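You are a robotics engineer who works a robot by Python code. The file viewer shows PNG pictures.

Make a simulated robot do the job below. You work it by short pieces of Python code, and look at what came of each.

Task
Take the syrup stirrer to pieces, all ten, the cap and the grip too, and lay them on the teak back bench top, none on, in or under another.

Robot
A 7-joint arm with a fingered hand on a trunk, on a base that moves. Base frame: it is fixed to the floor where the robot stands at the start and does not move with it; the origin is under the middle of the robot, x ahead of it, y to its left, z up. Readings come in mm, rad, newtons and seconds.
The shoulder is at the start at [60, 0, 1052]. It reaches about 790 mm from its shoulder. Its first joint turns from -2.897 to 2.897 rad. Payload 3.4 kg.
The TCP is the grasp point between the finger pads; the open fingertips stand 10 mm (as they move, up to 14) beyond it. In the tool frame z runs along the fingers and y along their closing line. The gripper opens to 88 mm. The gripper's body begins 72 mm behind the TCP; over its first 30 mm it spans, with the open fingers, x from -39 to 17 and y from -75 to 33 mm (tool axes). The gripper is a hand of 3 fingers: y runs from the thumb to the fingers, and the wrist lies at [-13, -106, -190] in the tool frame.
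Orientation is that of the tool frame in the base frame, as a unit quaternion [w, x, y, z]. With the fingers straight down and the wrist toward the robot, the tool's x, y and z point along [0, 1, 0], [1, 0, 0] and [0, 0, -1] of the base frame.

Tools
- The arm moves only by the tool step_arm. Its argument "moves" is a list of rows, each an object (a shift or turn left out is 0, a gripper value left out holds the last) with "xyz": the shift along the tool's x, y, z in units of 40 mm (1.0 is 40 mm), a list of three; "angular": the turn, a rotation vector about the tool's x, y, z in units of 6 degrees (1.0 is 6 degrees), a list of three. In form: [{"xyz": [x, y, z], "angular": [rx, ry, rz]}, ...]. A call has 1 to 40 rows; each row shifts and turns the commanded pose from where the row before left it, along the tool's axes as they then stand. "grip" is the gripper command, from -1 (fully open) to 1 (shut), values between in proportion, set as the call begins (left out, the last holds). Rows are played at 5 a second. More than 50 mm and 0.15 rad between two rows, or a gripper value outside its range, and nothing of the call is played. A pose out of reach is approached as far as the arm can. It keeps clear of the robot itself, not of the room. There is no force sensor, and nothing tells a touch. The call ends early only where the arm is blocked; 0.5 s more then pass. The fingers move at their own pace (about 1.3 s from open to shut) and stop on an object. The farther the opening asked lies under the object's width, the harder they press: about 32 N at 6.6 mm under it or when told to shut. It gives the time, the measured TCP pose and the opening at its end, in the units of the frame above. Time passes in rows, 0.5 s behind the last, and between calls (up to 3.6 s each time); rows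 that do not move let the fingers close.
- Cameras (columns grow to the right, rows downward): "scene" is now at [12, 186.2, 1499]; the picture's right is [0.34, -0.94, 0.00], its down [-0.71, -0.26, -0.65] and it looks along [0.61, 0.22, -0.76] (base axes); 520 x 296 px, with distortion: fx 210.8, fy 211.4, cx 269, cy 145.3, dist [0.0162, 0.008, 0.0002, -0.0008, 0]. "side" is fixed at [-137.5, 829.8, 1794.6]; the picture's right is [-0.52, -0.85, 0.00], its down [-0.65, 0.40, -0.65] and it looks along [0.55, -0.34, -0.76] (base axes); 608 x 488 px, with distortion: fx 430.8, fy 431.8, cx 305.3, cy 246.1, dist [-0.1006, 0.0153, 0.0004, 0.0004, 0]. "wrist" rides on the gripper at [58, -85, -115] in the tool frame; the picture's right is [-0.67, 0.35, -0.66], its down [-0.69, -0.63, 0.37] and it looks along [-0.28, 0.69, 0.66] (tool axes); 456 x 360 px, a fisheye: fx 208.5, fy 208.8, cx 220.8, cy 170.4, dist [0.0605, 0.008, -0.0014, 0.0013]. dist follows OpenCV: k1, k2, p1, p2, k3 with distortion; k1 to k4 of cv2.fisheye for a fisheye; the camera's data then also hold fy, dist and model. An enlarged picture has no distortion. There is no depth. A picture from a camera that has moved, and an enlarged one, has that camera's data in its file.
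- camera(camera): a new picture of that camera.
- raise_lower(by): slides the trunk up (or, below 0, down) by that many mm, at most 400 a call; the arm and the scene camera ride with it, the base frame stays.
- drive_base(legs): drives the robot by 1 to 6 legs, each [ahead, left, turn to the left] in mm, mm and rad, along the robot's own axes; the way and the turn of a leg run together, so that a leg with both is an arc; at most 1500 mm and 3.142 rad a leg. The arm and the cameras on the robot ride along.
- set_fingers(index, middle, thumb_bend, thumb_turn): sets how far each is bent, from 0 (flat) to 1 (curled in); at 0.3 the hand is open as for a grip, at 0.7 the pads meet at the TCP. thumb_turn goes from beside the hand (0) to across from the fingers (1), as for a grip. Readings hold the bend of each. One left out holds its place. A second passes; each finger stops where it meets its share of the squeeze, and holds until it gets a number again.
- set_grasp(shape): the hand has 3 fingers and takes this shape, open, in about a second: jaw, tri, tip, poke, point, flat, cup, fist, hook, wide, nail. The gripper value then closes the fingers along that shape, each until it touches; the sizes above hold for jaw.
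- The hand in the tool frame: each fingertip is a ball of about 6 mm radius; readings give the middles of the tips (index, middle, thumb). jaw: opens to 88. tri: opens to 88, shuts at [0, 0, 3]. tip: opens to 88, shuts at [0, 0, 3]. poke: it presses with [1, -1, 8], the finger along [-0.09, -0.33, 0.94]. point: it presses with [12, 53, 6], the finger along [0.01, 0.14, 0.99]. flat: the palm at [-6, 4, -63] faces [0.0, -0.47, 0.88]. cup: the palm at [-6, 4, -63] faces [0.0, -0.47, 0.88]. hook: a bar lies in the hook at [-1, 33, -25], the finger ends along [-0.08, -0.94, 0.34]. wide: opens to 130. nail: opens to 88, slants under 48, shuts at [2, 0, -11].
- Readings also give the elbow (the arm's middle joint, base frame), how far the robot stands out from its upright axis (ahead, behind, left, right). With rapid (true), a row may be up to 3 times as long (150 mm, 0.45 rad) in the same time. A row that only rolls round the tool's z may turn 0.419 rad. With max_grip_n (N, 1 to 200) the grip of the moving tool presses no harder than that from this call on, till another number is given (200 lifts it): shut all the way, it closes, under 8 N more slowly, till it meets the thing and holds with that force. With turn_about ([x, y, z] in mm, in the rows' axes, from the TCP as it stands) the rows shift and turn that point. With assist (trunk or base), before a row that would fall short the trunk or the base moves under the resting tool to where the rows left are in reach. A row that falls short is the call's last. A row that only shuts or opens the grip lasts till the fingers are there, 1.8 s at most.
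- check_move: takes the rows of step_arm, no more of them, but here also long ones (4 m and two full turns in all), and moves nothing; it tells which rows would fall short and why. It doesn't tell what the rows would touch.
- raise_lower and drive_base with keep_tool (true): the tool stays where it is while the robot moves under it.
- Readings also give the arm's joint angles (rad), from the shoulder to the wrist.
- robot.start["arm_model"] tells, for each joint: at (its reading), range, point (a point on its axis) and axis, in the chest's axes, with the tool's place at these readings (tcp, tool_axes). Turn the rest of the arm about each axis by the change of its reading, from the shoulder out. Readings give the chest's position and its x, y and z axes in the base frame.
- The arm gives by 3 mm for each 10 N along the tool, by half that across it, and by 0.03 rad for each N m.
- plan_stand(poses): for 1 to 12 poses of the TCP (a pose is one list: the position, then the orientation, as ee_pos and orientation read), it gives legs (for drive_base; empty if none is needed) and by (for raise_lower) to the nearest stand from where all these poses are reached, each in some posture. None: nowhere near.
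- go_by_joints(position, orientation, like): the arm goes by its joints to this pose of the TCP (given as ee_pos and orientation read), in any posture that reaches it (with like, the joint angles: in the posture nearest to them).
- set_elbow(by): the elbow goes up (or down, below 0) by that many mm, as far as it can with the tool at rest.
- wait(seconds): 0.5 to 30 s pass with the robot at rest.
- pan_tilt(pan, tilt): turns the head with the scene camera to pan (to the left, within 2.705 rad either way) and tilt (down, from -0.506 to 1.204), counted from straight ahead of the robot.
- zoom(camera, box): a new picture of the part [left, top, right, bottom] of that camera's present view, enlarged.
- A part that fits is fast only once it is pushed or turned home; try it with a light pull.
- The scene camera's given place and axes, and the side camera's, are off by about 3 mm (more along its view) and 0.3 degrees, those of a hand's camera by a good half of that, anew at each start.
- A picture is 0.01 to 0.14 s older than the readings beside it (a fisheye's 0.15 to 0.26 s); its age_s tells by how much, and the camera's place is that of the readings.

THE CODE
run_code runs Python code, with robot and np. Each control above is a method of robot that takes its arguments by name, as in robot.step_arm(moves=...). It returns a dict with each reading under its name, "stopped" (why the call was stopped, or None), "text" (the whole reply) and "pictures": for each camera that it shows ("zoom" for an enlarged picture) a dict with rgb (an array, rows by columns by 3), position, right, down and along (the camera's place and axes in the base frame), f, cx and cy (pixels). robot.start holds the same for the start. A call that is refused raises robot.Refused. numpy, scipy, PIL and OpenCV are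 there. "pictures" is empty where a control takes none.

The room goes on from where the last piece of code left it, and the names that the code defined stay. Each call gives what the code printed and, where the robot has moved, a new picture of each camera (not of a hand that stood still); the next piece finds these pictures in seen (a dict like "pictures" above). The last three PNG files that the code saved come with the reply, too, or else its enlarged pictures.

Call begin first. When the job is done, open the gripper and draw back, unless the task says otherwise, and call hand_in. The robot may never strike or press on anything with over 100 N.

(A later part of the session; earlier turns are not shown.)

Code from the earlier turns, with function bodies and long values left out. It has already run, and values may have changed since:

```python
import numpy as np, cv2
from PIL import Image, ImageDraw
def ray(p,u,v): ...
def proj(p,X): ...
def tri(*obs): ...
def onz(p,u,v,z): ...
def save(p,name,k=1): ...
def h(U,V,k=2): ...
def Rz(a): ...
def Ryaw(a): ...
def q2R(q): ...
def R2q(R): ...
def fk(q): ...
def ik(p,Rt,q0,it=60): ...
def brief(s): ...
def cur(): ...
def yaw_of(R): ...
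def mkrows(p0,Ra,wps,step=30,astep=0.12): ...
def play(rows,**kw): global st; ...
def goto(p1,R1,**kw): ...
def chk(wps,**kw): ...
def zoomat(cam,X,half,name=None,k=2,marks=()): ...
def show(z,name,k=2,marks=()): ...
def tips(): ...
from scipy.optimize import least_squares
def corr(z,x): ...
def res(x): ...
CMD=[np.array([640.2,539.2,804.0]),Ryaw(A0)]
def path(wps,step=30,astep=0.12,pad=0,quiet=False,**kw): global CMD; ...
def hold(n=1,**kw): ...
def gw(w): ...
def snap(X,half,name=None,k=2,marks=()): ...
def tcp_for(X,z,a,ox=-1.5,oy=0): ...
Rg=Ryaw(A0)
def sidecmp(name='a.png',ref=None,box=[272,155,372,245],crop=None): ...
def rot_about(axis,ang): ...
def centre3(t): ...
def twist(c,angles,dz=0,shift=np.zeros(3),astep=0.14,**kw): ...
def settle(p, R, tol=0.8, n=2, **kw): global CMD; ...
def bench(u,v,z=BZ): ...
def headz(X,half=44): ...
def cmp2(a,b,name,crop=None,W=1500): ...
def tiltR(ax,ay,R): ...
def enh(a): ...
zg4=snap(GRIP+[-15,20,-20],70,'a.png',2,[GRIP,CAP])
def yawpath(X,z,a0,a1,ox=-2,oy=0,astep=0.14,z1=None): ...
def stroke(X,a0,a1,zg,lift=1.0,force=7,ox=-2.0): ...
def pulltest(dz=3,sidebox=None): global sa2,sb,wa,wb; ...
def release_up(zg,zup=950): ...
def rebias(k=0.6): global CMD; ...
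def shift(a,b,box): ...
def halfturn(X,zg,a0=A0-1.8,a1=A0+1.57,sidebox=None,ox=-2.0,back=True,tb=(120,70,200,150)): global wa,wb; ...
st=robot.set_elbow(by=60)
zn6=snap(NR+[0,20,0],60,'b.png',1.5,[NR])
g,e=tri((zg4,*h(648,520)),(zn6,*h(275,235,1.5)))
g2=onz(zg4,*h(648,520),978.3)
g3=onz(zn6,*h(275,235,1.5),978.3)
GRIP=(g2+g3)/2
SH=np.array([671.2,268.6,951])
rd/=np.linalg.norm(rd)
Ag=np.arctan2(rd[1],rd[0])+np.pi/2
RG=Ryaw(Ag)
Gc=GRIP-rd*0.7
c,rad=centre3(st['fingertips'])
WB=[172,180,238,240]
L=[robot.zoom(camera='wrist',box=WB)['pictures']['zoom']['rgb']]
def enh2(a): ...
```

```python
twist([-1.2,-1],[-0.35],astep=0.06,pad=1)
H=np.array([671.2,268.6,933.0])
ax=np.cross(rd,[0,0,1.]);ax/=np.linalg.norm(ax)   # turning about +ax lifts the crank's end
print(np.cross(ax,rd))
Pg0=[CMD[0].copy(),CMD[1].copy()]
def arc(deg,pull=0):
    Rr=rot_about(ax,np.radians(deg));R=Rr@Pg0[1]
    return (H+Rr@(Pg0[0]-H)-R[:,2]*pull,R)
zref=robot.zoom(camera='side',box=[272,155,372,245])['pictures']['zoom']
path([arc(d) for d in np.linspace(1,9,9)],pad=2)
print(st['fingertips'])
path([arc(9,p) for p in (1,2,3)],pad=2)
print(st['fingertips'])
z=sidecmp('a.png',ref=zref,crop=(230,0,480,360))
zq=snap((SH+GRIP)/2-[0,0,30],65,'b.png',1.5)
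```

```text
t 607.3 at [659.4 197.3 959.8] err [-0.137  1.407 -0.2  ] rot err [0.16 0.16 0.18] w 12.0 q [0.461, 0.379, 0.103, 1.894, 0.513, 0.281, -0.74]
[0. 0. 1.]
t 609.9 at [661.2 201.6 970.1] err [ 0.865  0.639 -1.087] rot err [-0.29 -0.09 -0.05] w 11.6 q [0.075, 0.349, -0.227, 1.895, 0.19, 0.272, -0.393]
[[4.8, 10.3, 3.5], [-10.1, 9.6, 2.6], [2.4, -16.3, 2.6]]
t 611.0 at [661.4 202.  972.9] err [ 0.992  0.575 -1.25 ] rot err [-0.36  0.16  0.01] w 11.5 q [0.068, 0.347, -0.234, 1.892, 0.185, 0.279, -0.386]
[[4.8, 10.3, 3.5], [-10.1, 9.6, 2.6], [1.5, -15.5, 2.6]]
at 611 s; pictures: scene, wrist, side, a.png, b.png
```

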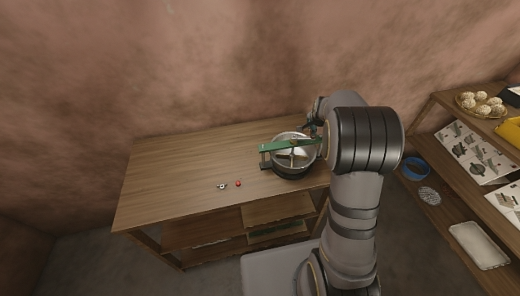

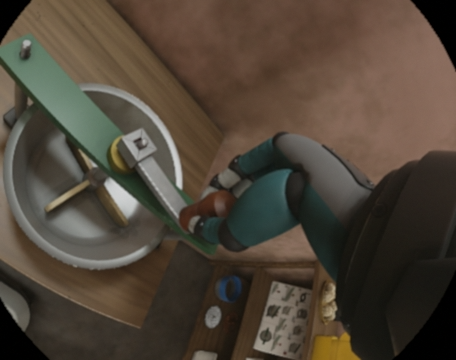

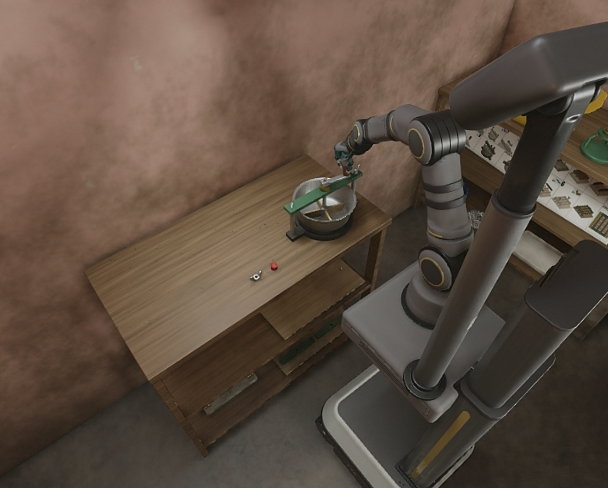

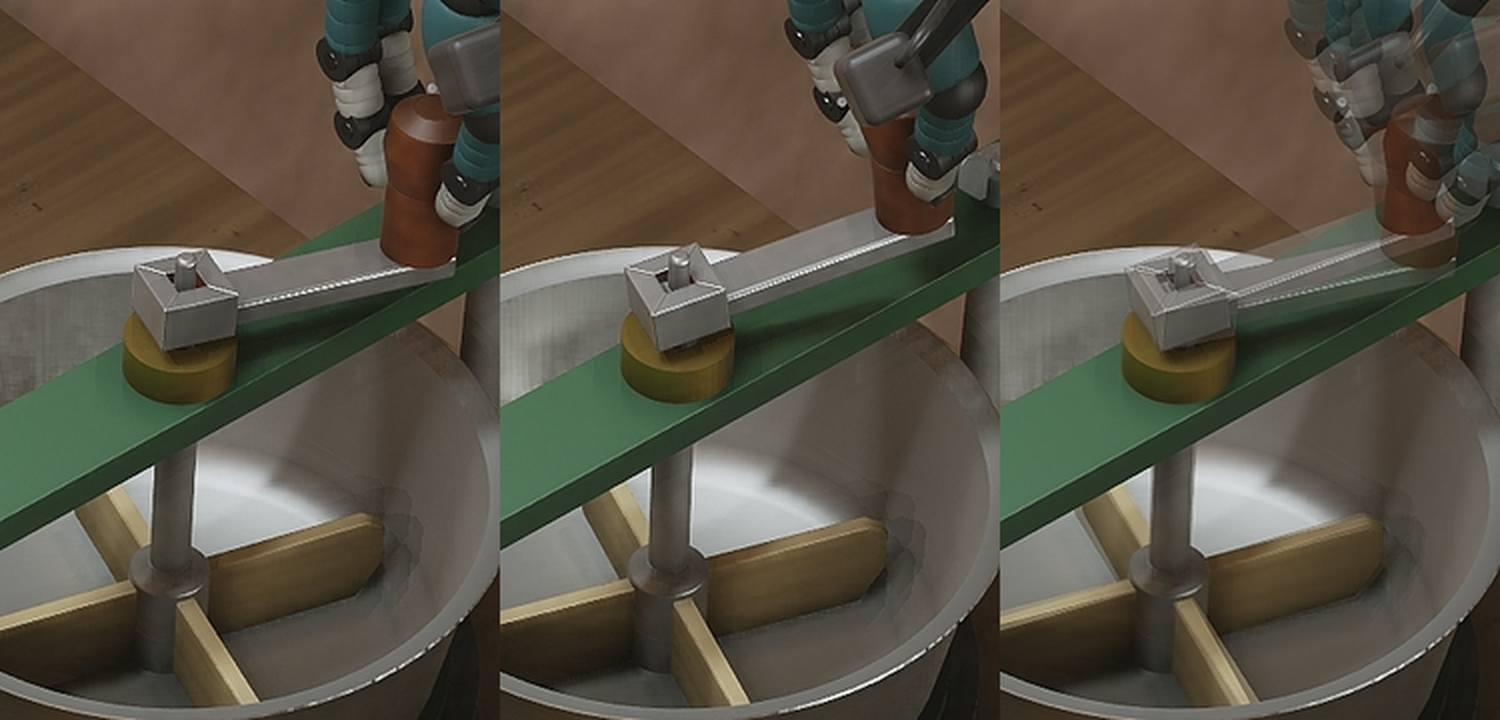

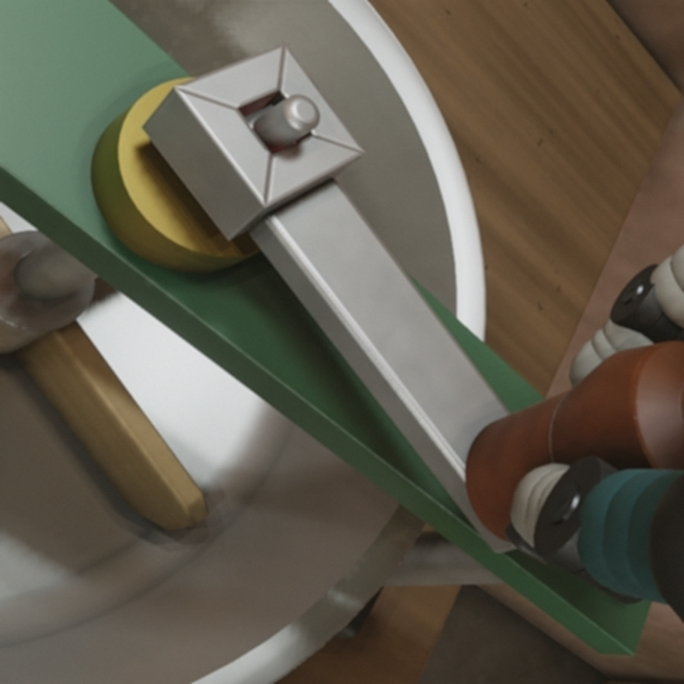

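```python
path([arc(10,3),arc(11,3),arc(12,3),arc(12,4),arc(12,5)],pad=2)
print(st['fingertips'])
z=sidecmp('a.png',ref=zref,crop=(230,0,480,360))
zq=snap((SH+GRIP)/2-[0,0,30],65,'b.png',1.5)
```

```text
t 612.5 at [661.6 205.8 978.8] err [ 0.778  1.745 -0.811] rot err [ 0.07  0.07 -0.07] w 11.7 q [-0.045, 0.342, -0.33, 1.887, 0.091, 0.298, -0.284]
[[4.8, 10.3, 3.5], [-10.1, 9.6, 2.6], [0.6, -14.3, 2.3]]
at 613 s; pictures: scene, wrist, side, a.png, b.png
```

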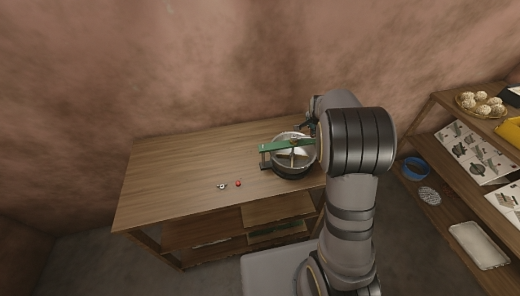

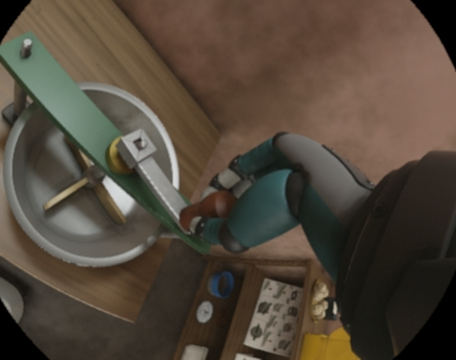

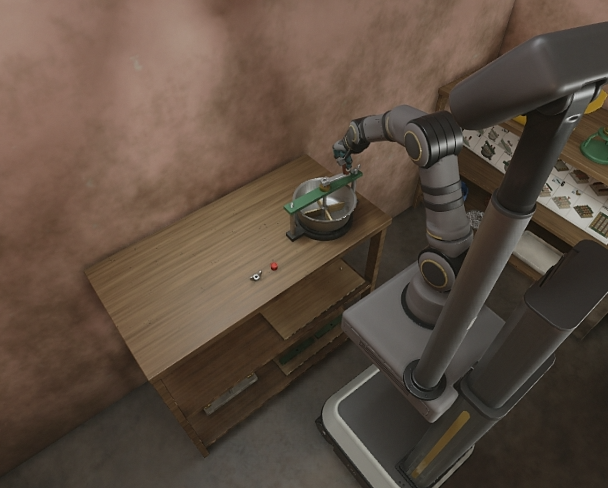

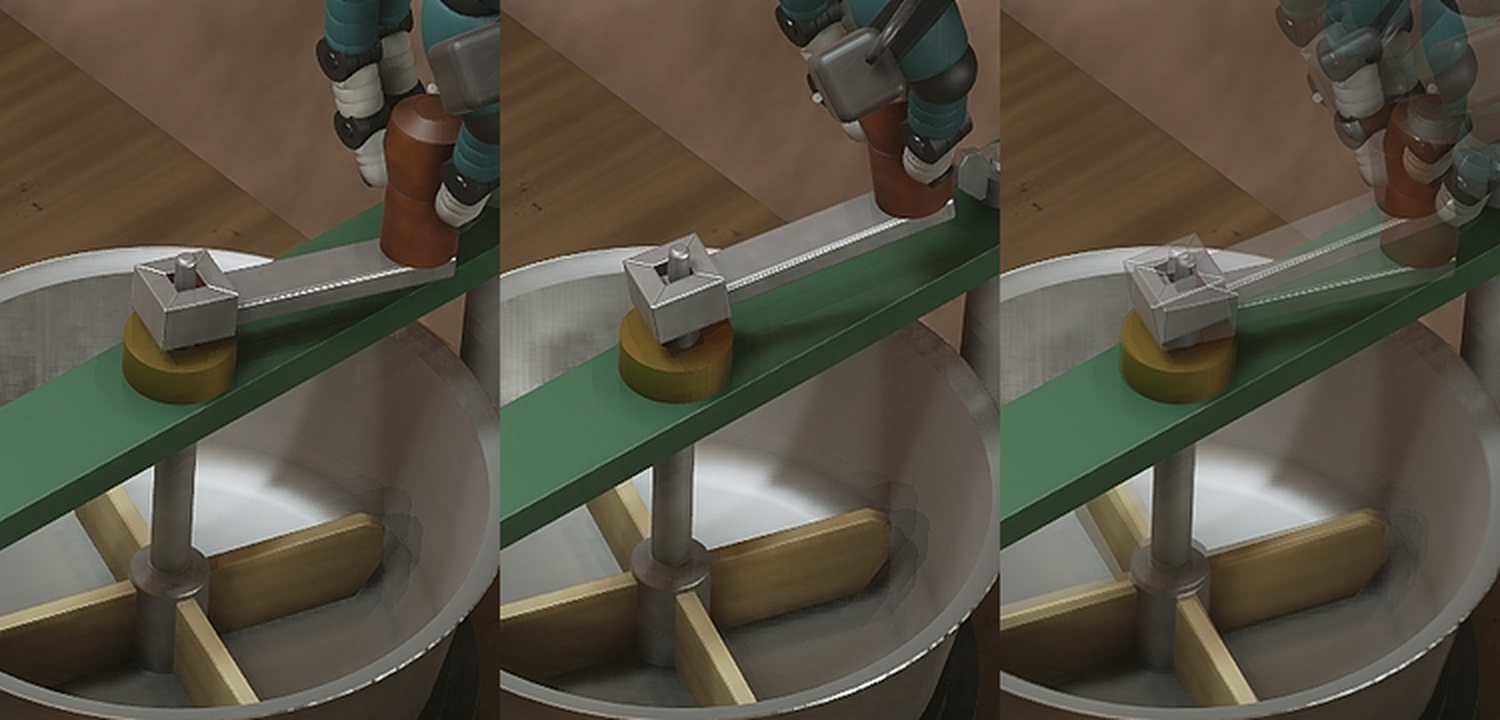

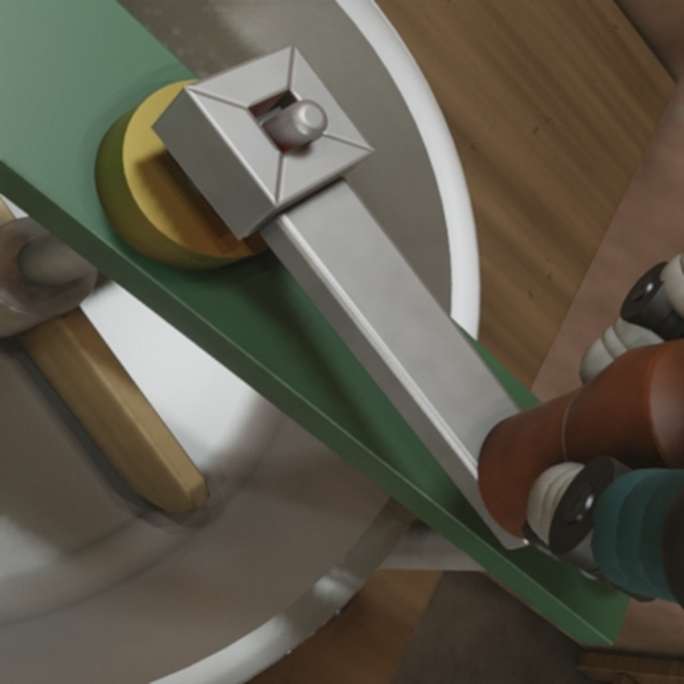

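```python
path([arc(13,5),arc(14,5),arc(14,6),arc(14,7.5)],pad=2)
print(st['fingertips'])
z=sidecmp('a.png',ref=zref,crop=(230,0,480,360))
zq=snap((SH+GRIP)/2-[0,0,30],65,'b.png',1.5)
```

```text
t 614.4 at [662.  206.4 983.7] err [ 0.825  0.101 -0.589] rot err [-0.33 -0.03 -0.22] w 11.8 q [-0.143, 0.346, -0.412, 1.881, 0.007, 0.307, -0.199]
[[4.8, 10.3, 3.5], [-8.2, 9.3, 3.2], [-0.4, -16.0, 1.9]]
at 614 s; pictures: scene, wrist, side, a.png, b.png
```

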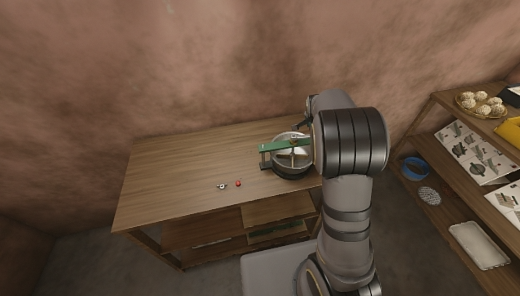

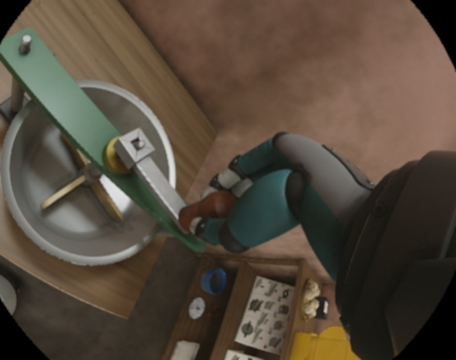

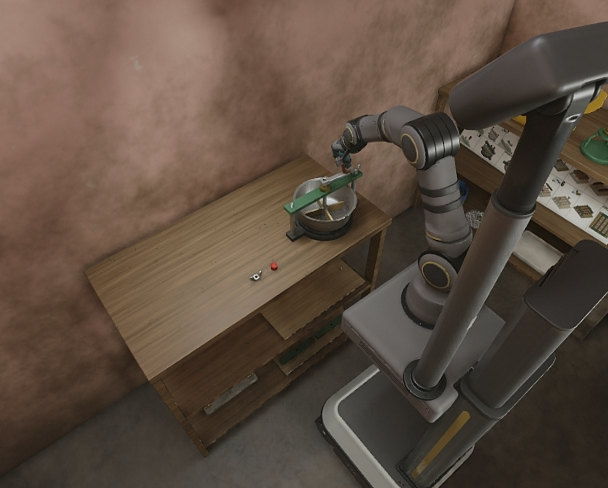

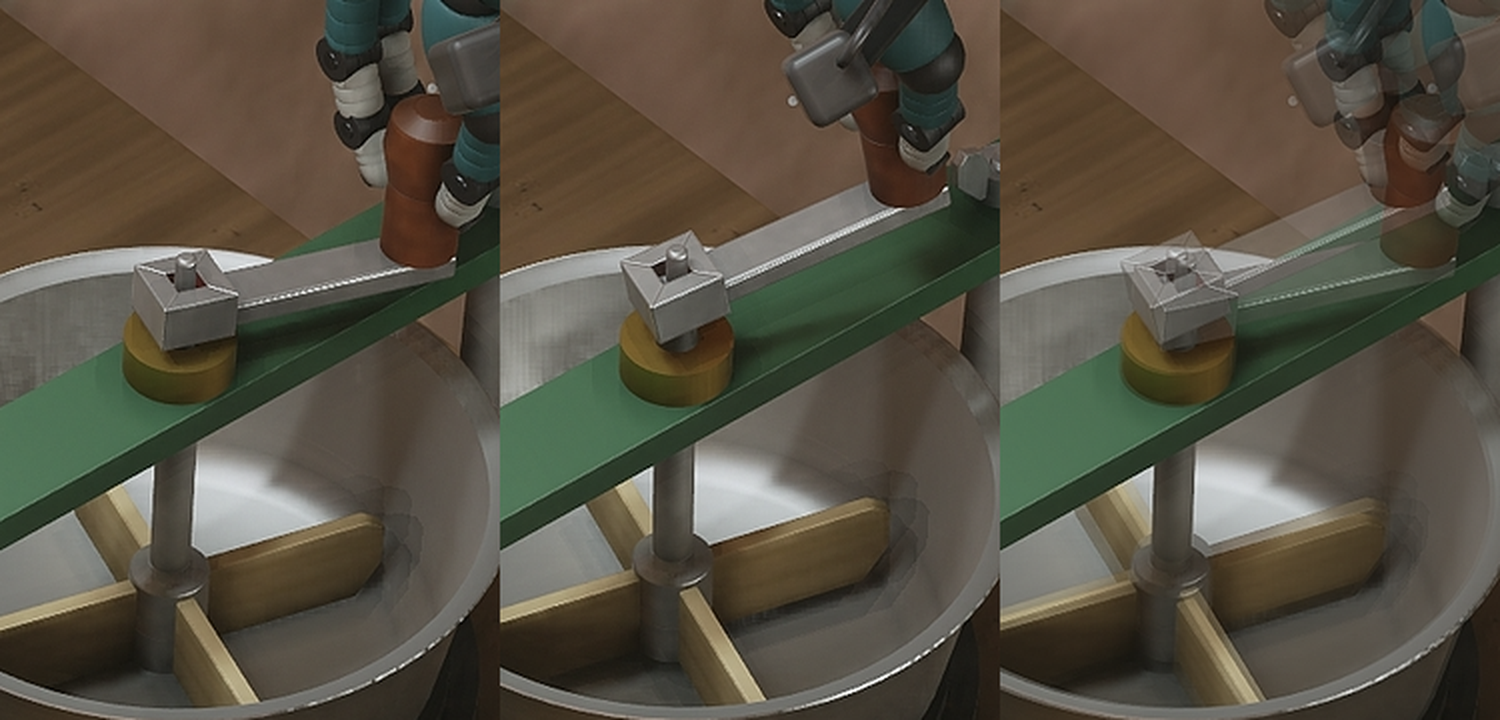

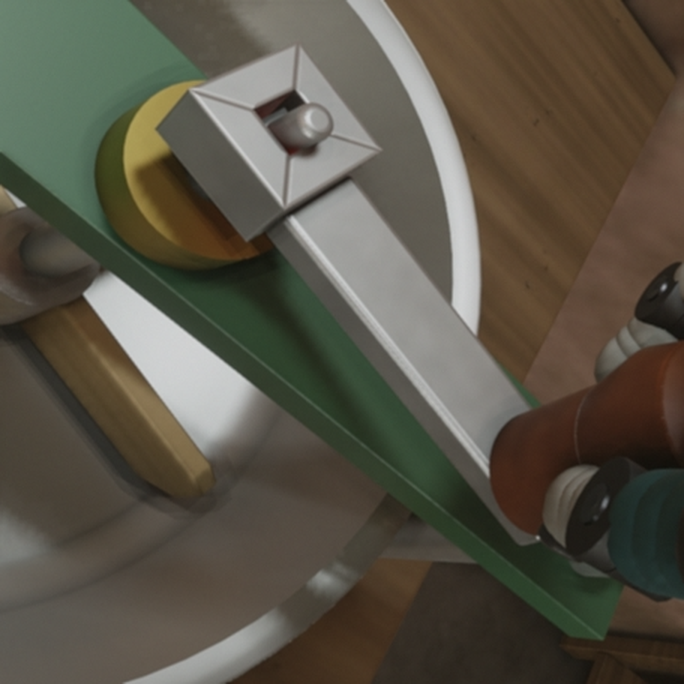

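```python
def arct(deg,pull,tw):
    p,R=arc(deg,pull);Rn=R@Rz(-tw);c=np.array([-1.2,-2,0]);return (p+R@c-Rn@c,Rn)
path([arct(15,8,0.15),arct(16,8.5,0.3),arct(17,9,0.15),arct(18,9.5,0),arct(18,10.5,-0.15),arct(18,11,0)],astep=0.05,pad=2)
print(st['fingertips'])
z=sidecmp('a.png',ref=zref,crop=(230,0,480,360))
zq=snap((SH+GRIP)/2-[0,0,30],65,'b.png',1.5)
```

```text
t 619.4 at [662.4 211.  991.8] err [ 0.477 -0.053 -0.095] rot err [-0.31  0.31 -0.18] w 11.6 q [-0.271, 0.353, -0.506, 1.864, -0.147, 0.349, -0.047]
[[5.5, 9.4, 4.0], [-8.2, 9.3, 3.2], [1.7, -15.9, 1.8]]
at 619 s; pictures: scene, wrist, side, a.png, b.png
```

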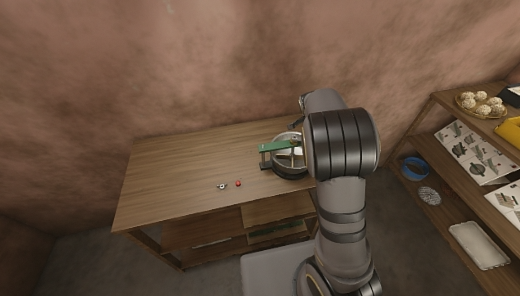

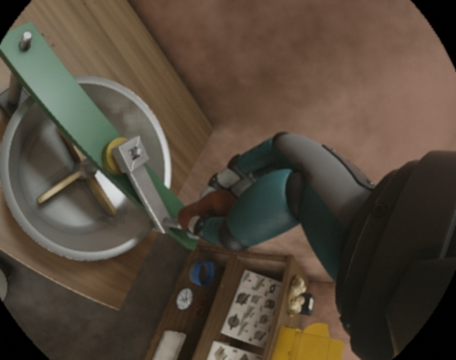

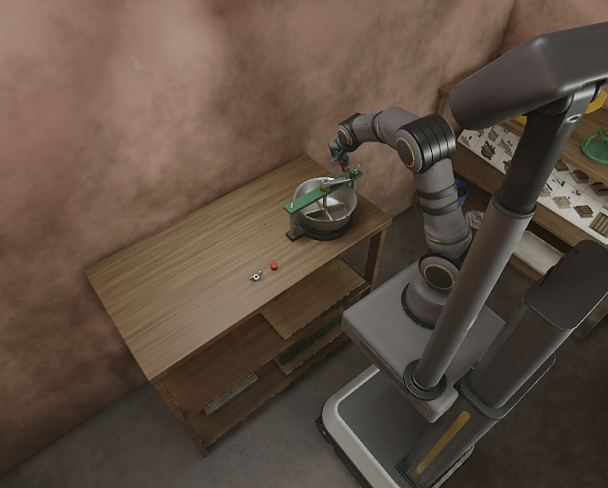

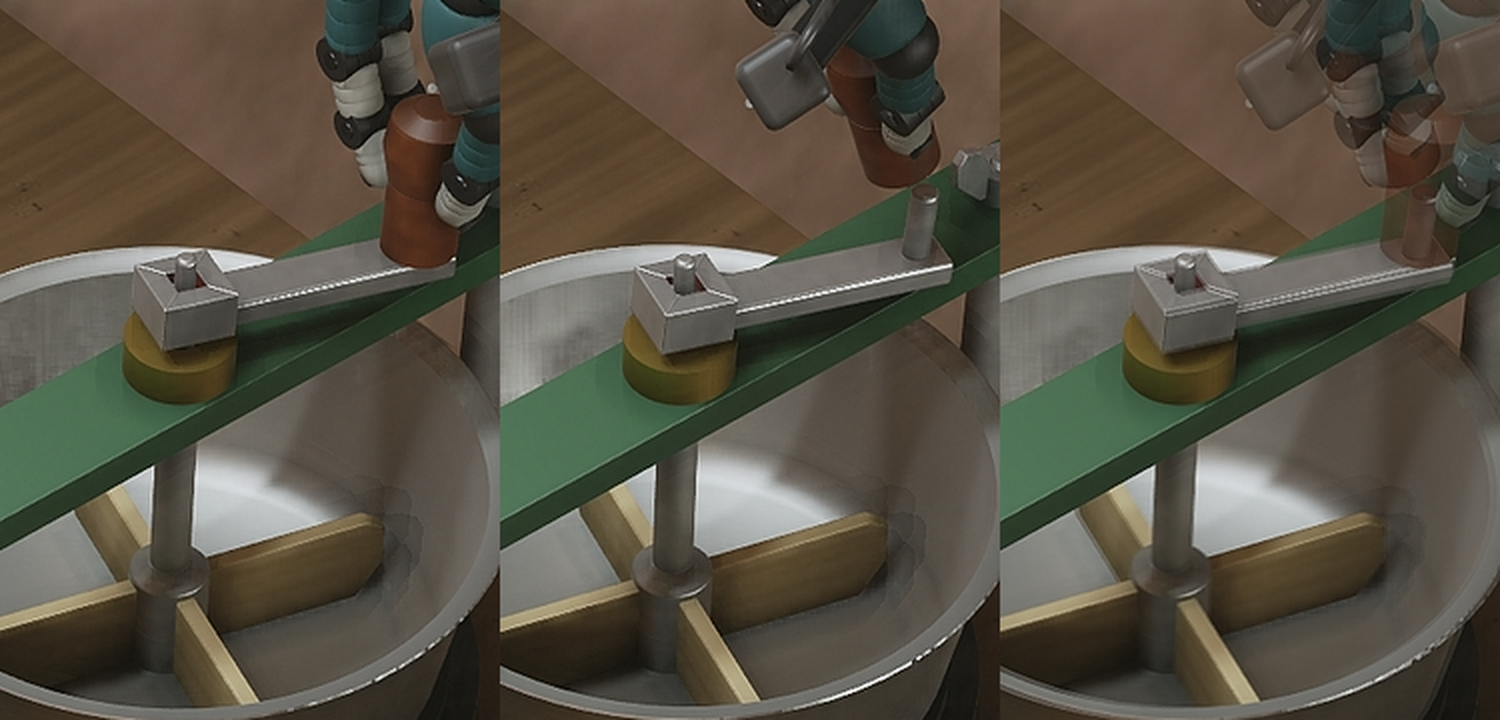

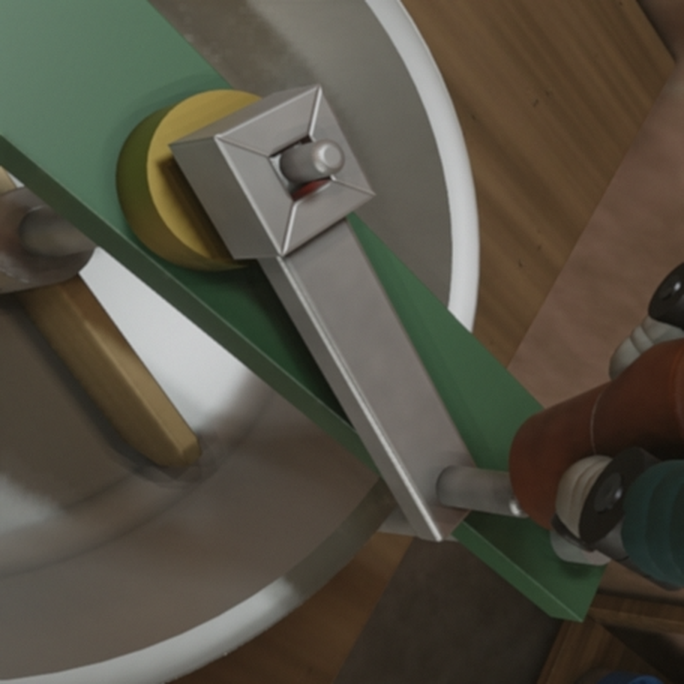

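```python
goto(CMD[0]+[0,0,35],CMD[1],step=8)
P_g=bench(690,85)
path([(np.array([650,230,1035.]),Rg),(np.r_[bench(450,110)[:2],1030],Ryaw(0.3)),(P_g+[0,0,120],Ryaw(0.7)),(P_g+[0,0,50],Ryaw(0.7),12)],step=22,astep=0.08,pad=3);rebias()
print(st['fingertips'])
zq=snap(cur()[0],50,'a.png',1.5)
zs_g=zoomat('side',cur()[0],40,'b.png',1.5)
robot.pan_tilt(pan=0.45,tilt=0.9)
zh_g=zoomat('scene',cur()[0],44,'c.png',2)
```

```text
t 620.8 at [ 661.7  212.1 1025.5] err [-0.223  1.047 -1.395] rot err [-0.24  0.36 -0.35] w 11.5 q [-0.279, 0.29, -0.511, 1.82, -0.161, 0.45, -0.059]
t 630.1 at [547.9 770.4 829.2] err [ 0.029 -0.359 -1.8  ] rot err [ 0.14  0.31 -0.27] w 12.1 q [-0.894, 1.054, -0.086, 1.216, -0.353, 0.267, 0.6]
[[5.3, 9.2, 2.7], [-9.3, 9.4, 2.9], [0.5, -14.3, 2.2]]
at 632 s; pictures: scene, wrist, side, a.png, b.png, c.png
```

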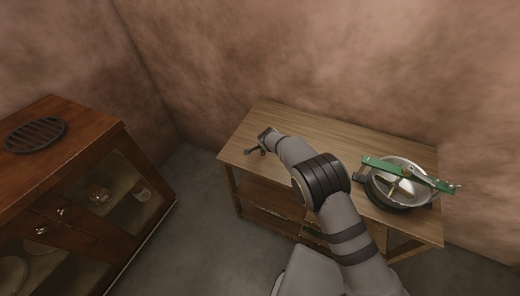

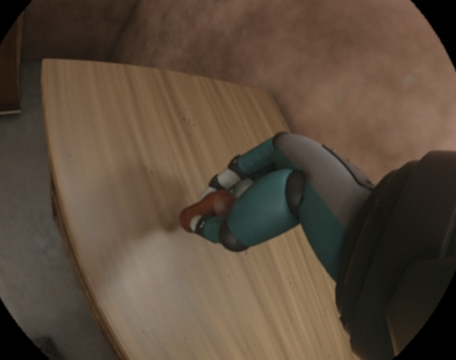

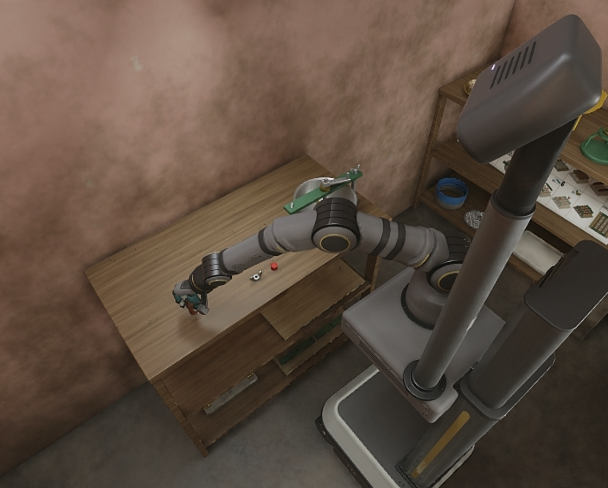

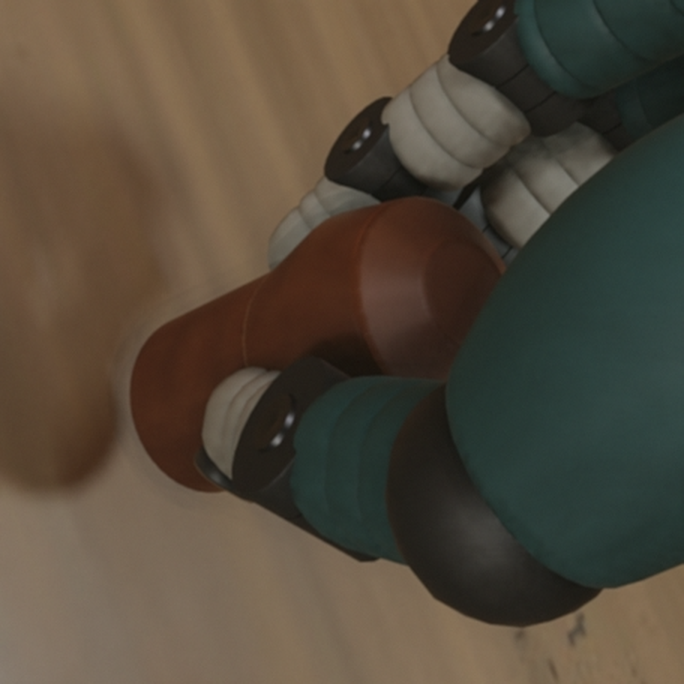

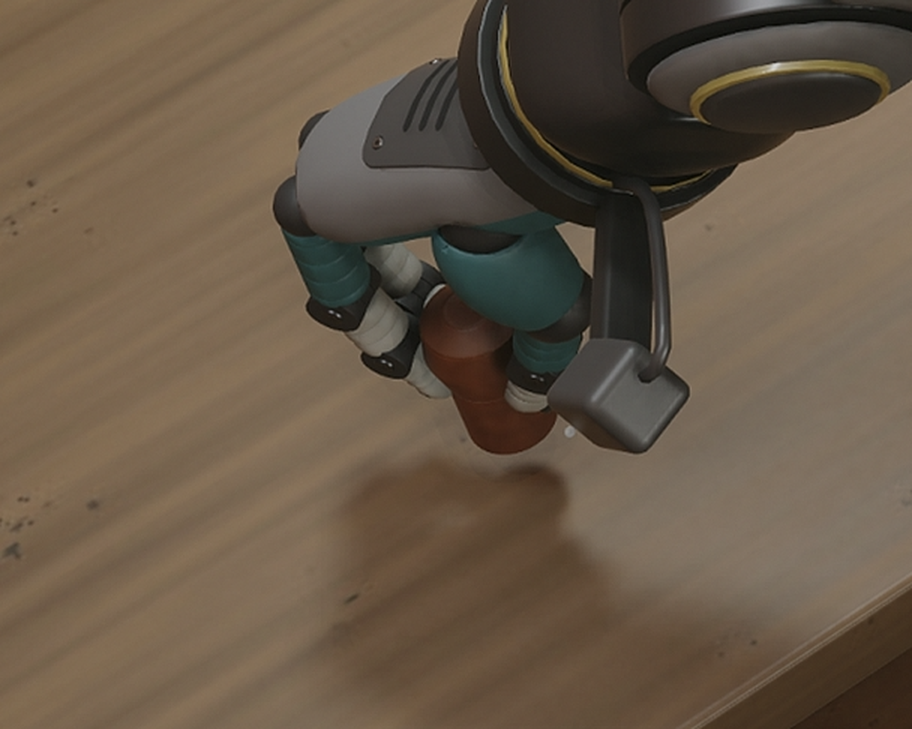

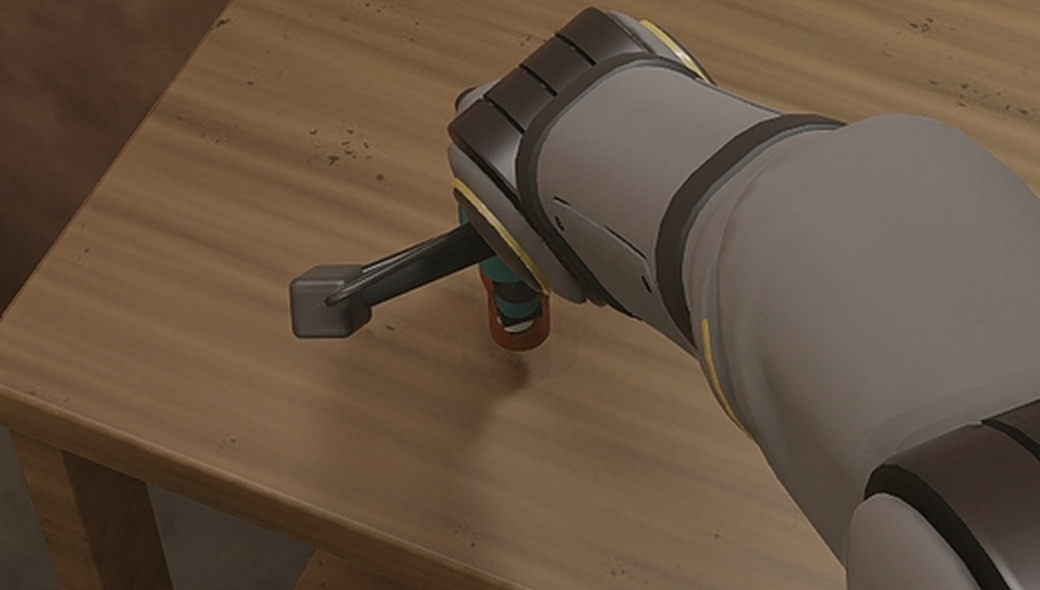

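```python
def circle(C,axis,r,n=180):
    a=np.array(axis,float);a/=np.linalg.norm(a);e1=np.cross(a,[1,0,0.]);e1/=np.linalg.norm(e1);e2=np.cross(a,e1)
    t=np.linspace(0,2*np.pi,n);return C+r*(np.outer(np.cos(t),e1)+np.outer(np.sin(t),e2))
def pdist(z,pts3,uv,off=(0,0)):
    P=proj(z,pts3)+off;A=P[:-1];B=P[1:];d=B-A;t=np.clip(((uv-A)*d).sum(1)/((d*d).sum(1)+1e-9),0,1)
    return np.min(np.linalg.norm(A+t[:,None]*d-uv,axis=1))
rings={'b':(0,10.6),'n':(22.5,10.7),'s':(41.5,12.2),'t':(46,6)}
Wp=[('b',131,395),('b',150,455),('b',200,490),('b',150,338),('n',245,365),('n',248,310),('n',262,283),('s',360,290),('s',372,228),('s',383,372),('s',410,197),('s',460,211),('t',425,290),('t',440,247),('t',442,345)]
Sp=[('b',510,454),('b',477,446),('b',552,428),('s',460,357),('s',423,335),('s',432,300),('n',480,403),('t',462,333),('t',443,315)]
p,R=cur()
def f(x):
    B=x[:3];a=np.array([x[3],x[4],1.]);a/=np.linalg.norm(a);r=[]
    for n,u,v in Wp: r.append(pdist(zq,circle(B+a*rings[n][0],a,rings[n][1]),np.array(h(u,v,1.5)))/1.5)
    for n,u,v in Sp: r.append(pdist(zs_g,circle(B+a*rings[n][0],a,rings[n][1]),np.array(h(u,v,1.5)),x[5:7])/1.0)
    return np.r_[r,x[5:7]/30]
s=least_squares(f,np.r_[p+[0,0,-26],0,0,10,5]);print(s.x,s.cost,'bottom rel TCP',s.x[:3]-p,'tilt',np.degrees(s.x[3:5]))
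def overlay(z,name,k,curves,off=(0,0)):
    im=Image.fromarray(z['rgb']);im=im.resize((int(im.width*k),int(im.height*k)),Image.LANCZOS);d=ImageDraw.Draw(im)
    for c in curves: d.line([tuple(q) for q in (proj(z,c)+off+0.5)*k-0.5],fill=(0,255,255))
    im.save(name)
a=np.array([s.x[3],s.x[4],1.]);a/=np.linalg.norm(a);Bg=s.x[:3];ag_=a
cv=[circle(Bg+a*hh,a,r) for hh,r in rings.values()]
overlay(zq,'a.png',1.5,cv);overlay(zs_g,'b.png',1.5,cv,s.x[5:7])
```

```text
[545.177 769.081 805.253   0.049   0.004  14.03   -1.452] 37.39313960860157 bottom rel TCP [ -2.723  -1.319 -23.947] tilt [2.809 0.241]
at 632 s; pictures: a.png, b.png
```

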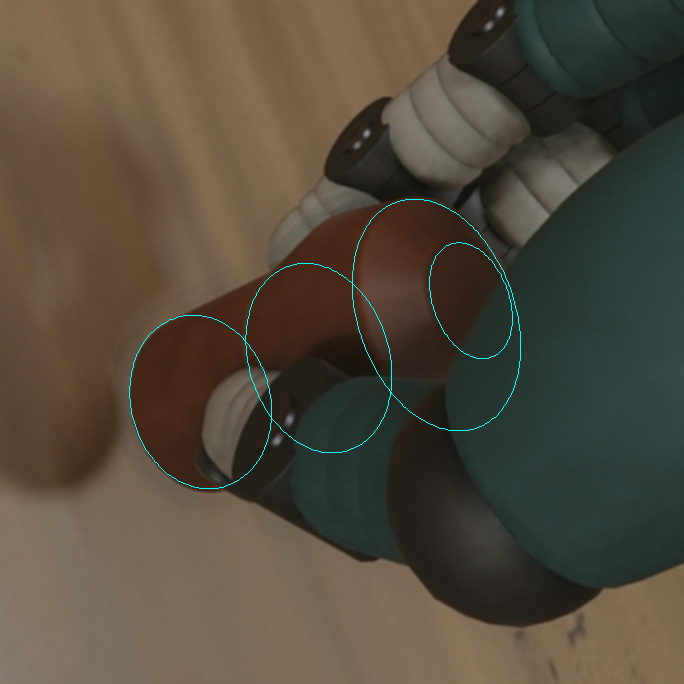

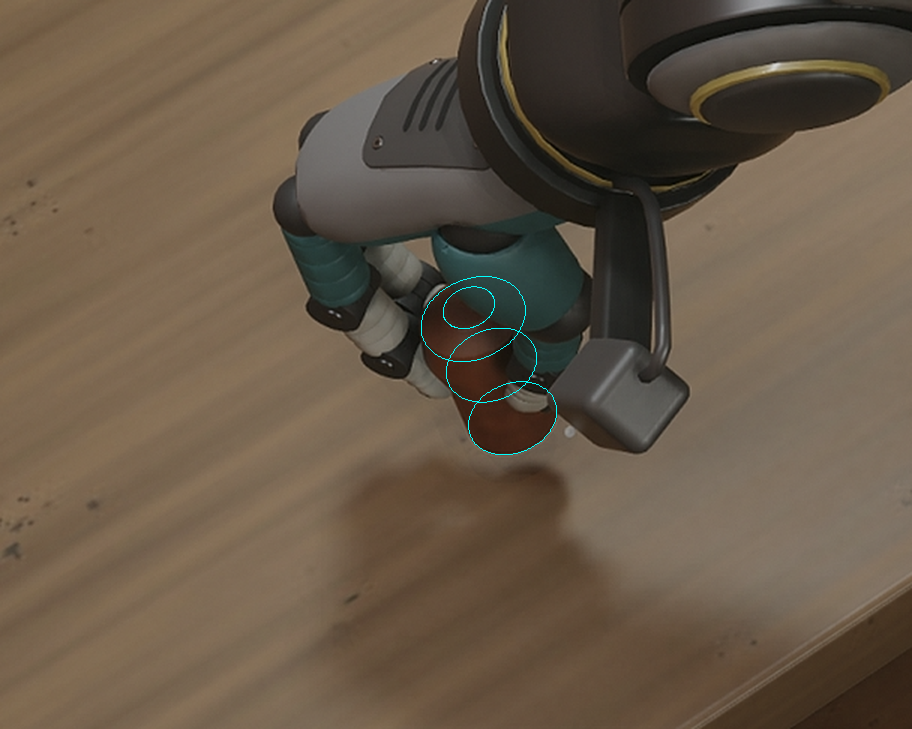

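```python
Rp=rot_about([0,1,0],-np.radians(2.5))@Ryaw(0.7)
path([(P_g+[0,0,30],Rp,6),(P_g+[0,0,24],Rp,1.5)],pad=2)
zq=snap(cur()[0],50,'a.png',1.3)
hold(1,grip=1,max_grip_n=4)
hold(1,grip=gw(46));hold(1)
goto(CMD[0]+[0,0,60],Rp,step=10,pad=2)
zq=snap(P_g,50,'b.png',1.3,[P_g])
```

```text
t 633.7 at [548.6 769.9 805. ] err [ 0.729 -0.859  0.   ] rot err [-0.04  0.24 -0.01] w 12.1 q [-0.969, 1.117, -0.185, 1.216, -0.361, 0.19, 0.672]
t 634.5 at [548.7 770.1 805. ] err [ 0.829 -0.659  0.   ] w 13.3 tips [[5.0, 9.2, 2.6], [-9.3, 9.4, 2.9], [1.6, -14.8, 2.0]] None
t 636.0 at [548.7 770.1 805. ] err [ 0.829 -0.659  0.   ] w 44.8 tips [[4.8, 29.2, 2.1], [-9.5, 29.0, 4.3], [-0.4, -30.3, 3.5]] None
t 636.3 at [548.7 770.1 805. ] err [ 0.829 -0.659  0.   ] w 44.8 tips [[4.8, 29.2, 2.1], [-9.5, 29.0, 4.3], [-0.4, -30.3, 3.5]] None
t 638.1 at [547.9 770.7 866.5] err [ 0.029 -0.059  1.5  ] rot err [-0.04  0.24 -0.01] w 44.8 q [-0.942, 0.958, -0.136, 1.279, -0.36, 0.279, 0.611]
at 638 s; pictures: scene, wrist, side, a.png, b.png
```

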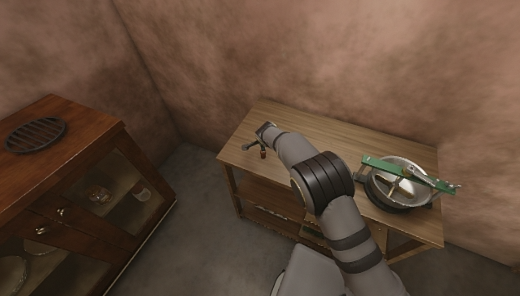

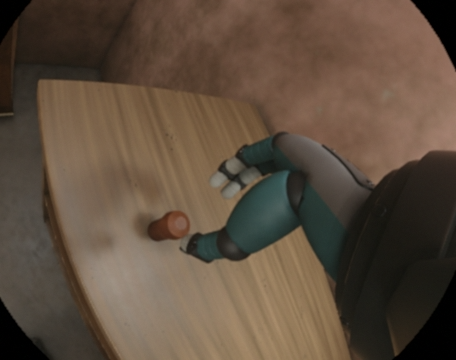

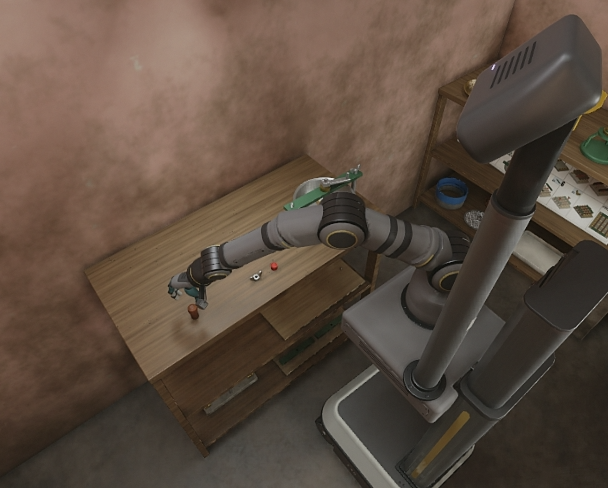

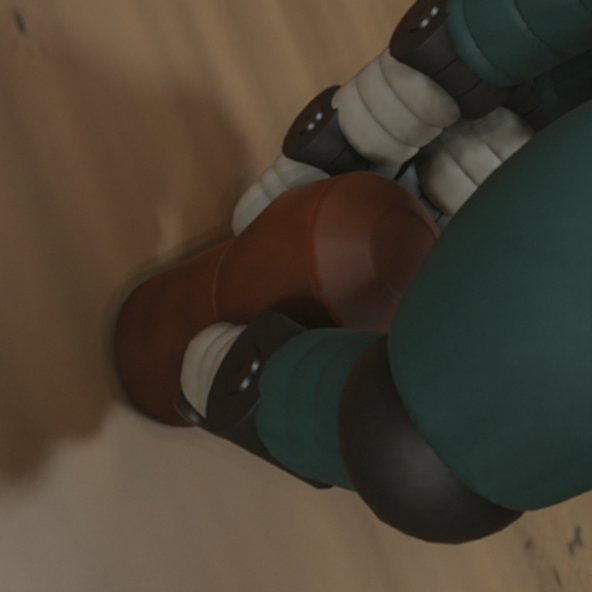

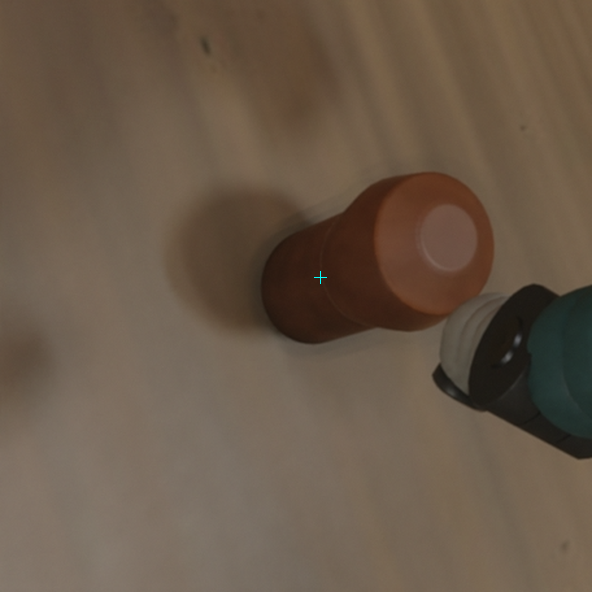

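```python
robot.pan_tilt(pan=-0.05,tilt=0.88)
path([(CMD[0]+[0,0,60],Ryaw(0.7)),(np.r_[bench(450,110)[:2],1020],Ryaw(0.3)),(tcp_for(SH,1010,Ag,-2),RG),(tcp_for(SH,975,Ag,-2),RG,12)],step=30,astep=0.1,pad=3);rebias()
zk=snap(SH-[0,20,15],60,'a.png',2,[SH])
```

```text
t 645.6 at [672.8 268.8 977.1] err [ 1.289 -1.776  2.1  ] rot err [-0.31  0.19 -0.14] w 44.8 q [-0.108, 0.347, -0.271, 1.885, 0.0, 0.283, 0.143]
at 646 s; pictures: scene, wrist, side, a.png
```

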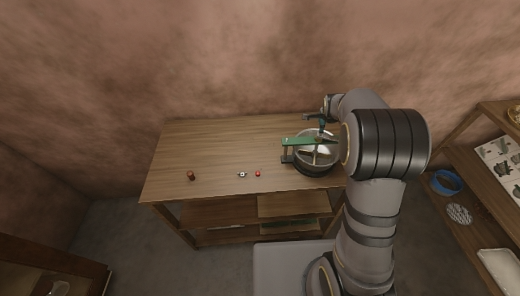

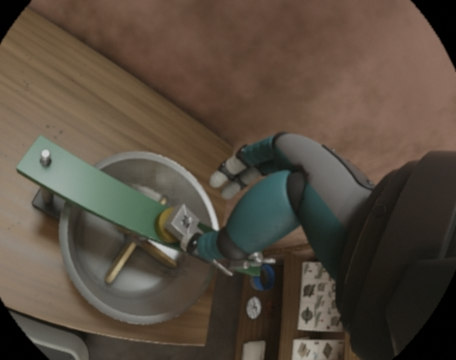

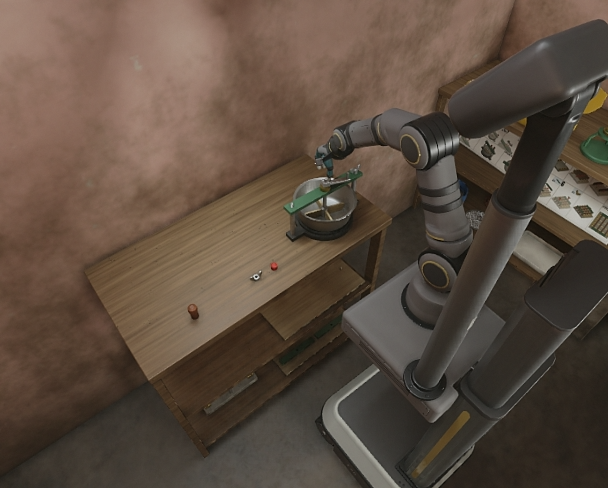

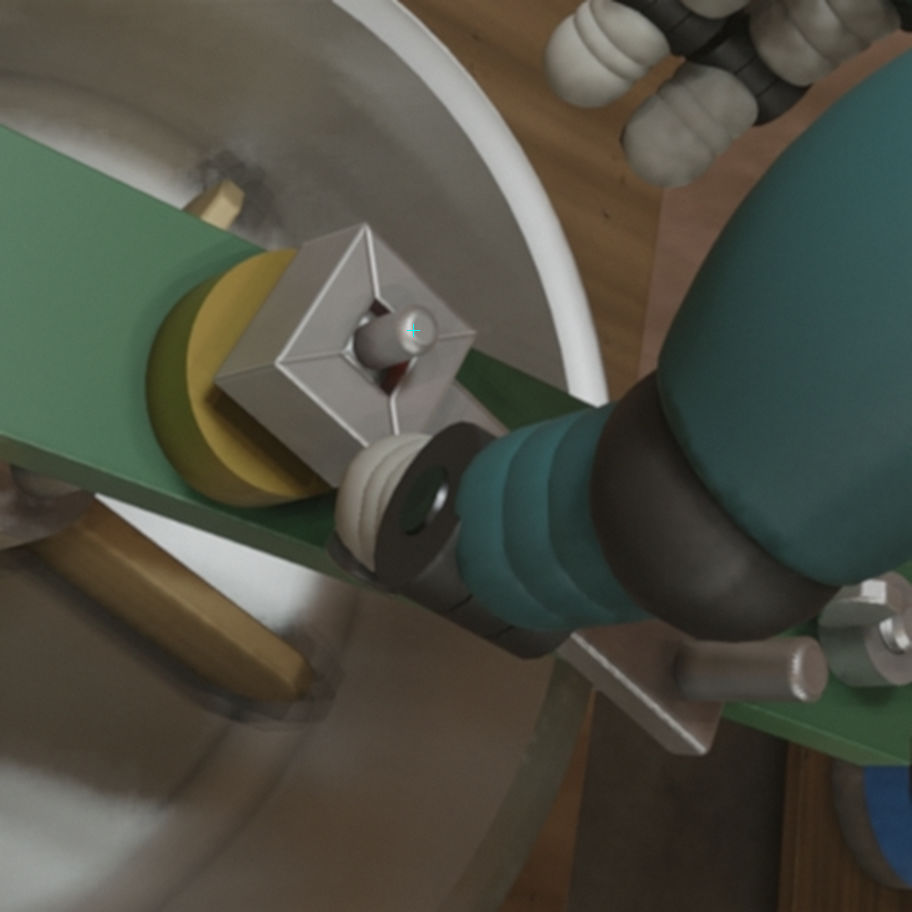

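```python
c1=onz(zk,*h(279,362),941);c2=onz(zk,*h(366,225),941);c3=onz(zk,*h(476,333),940.5)
hubc=(c1+c3)/2;print(c1,c2,c3,hubc,np.linalg.norm(c2-c1))
pin=onz(zk,*h(700,675),930.5);print(pin)
Ak=np.arctan2(*(pin-hubc)[1::-1])+np.pi/2;print(Ak,np.arctan2(*(c2-c1)[1::-1]))
RK=Ryaw(Ak)
path([(tcp_for(hubc,955,Ak,-2),RK,10),(tcp_for(hubc,937.5,Ak,-2),RK,5)],pad=2)
hold(1,grip=1,max_grip_n=7);hold(1)
hold(2,grip=1,max_grip_n=15)
zref=robot.zoom(camera='side',box=[272,155,372,245])['pictures']['zoom']
goto(CMD[0]+[0,0,8],RK,step=2,pad=2)
print(st['fingertips'])
z=sidecmp('a.png',ref=zref,crop=(230,0,480,360))
zq=snap(SH-[0,10,15],60,'b.png',1.5)
```

```text
[663.874 278.408 941.   ] [685.021 275.123 941.   ] [680.965 254.503 940.5  ] [672.42  266.455 940.75 ] 21.400536305170515
[660.348 195.704 930.5  ]
-0.16899784671034146 -0.15408338361763319
t 647.4 at [672.4 269.1 937.1] err [-0.356  0.673 -0.4  ] rot err [-0.22  0.26 -0.05] w 44.8 q [-0.099, 0.433, -0.26, 1.909, 0.014, 0.176, 0.155]
t 649.3 at [672.3 269.1 936.9] err [-0.456  0.673 -0.6  ] w 16.9 tips [[4.9, 13.0, 3.2], [-10.1, 13.1, 4.1], [0.7, -17.2, 2.5]] None
t 649.6 at [672.3 269.1 936.9] err [-0.456  0.673 -0.6  ] w 16.9 tips [[3.4, 13.4, 2.6], [-10.1, 13.1, 4.1], [0.7, -17.2, 2.5]] None
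t 650.3 at [672.3 269.  937. ] err [-0.456  0.573 -0.5  ] w 15.2 tips [[5.1, 13.5, 3.0], [-9.2, 13.7, 4.3], [0.0, -15.6, 3.3]] None
t 651.6 at [672.3 270.1 946.4] err [-0.456  1.673  0.9  ] rot err [-0.22  0.26 -0.05] w 14.6 q [-0.105, 0.415, -0.265, 1.909, 0.01, 0.195, 0.157]
[[5.1, 13.5, 3.0], [-9.2, 13.7, 4.3], [0.8, -16.9, 3.0]]
at 652 s; pictures: scene, wrist, side, a.png, b.png
```

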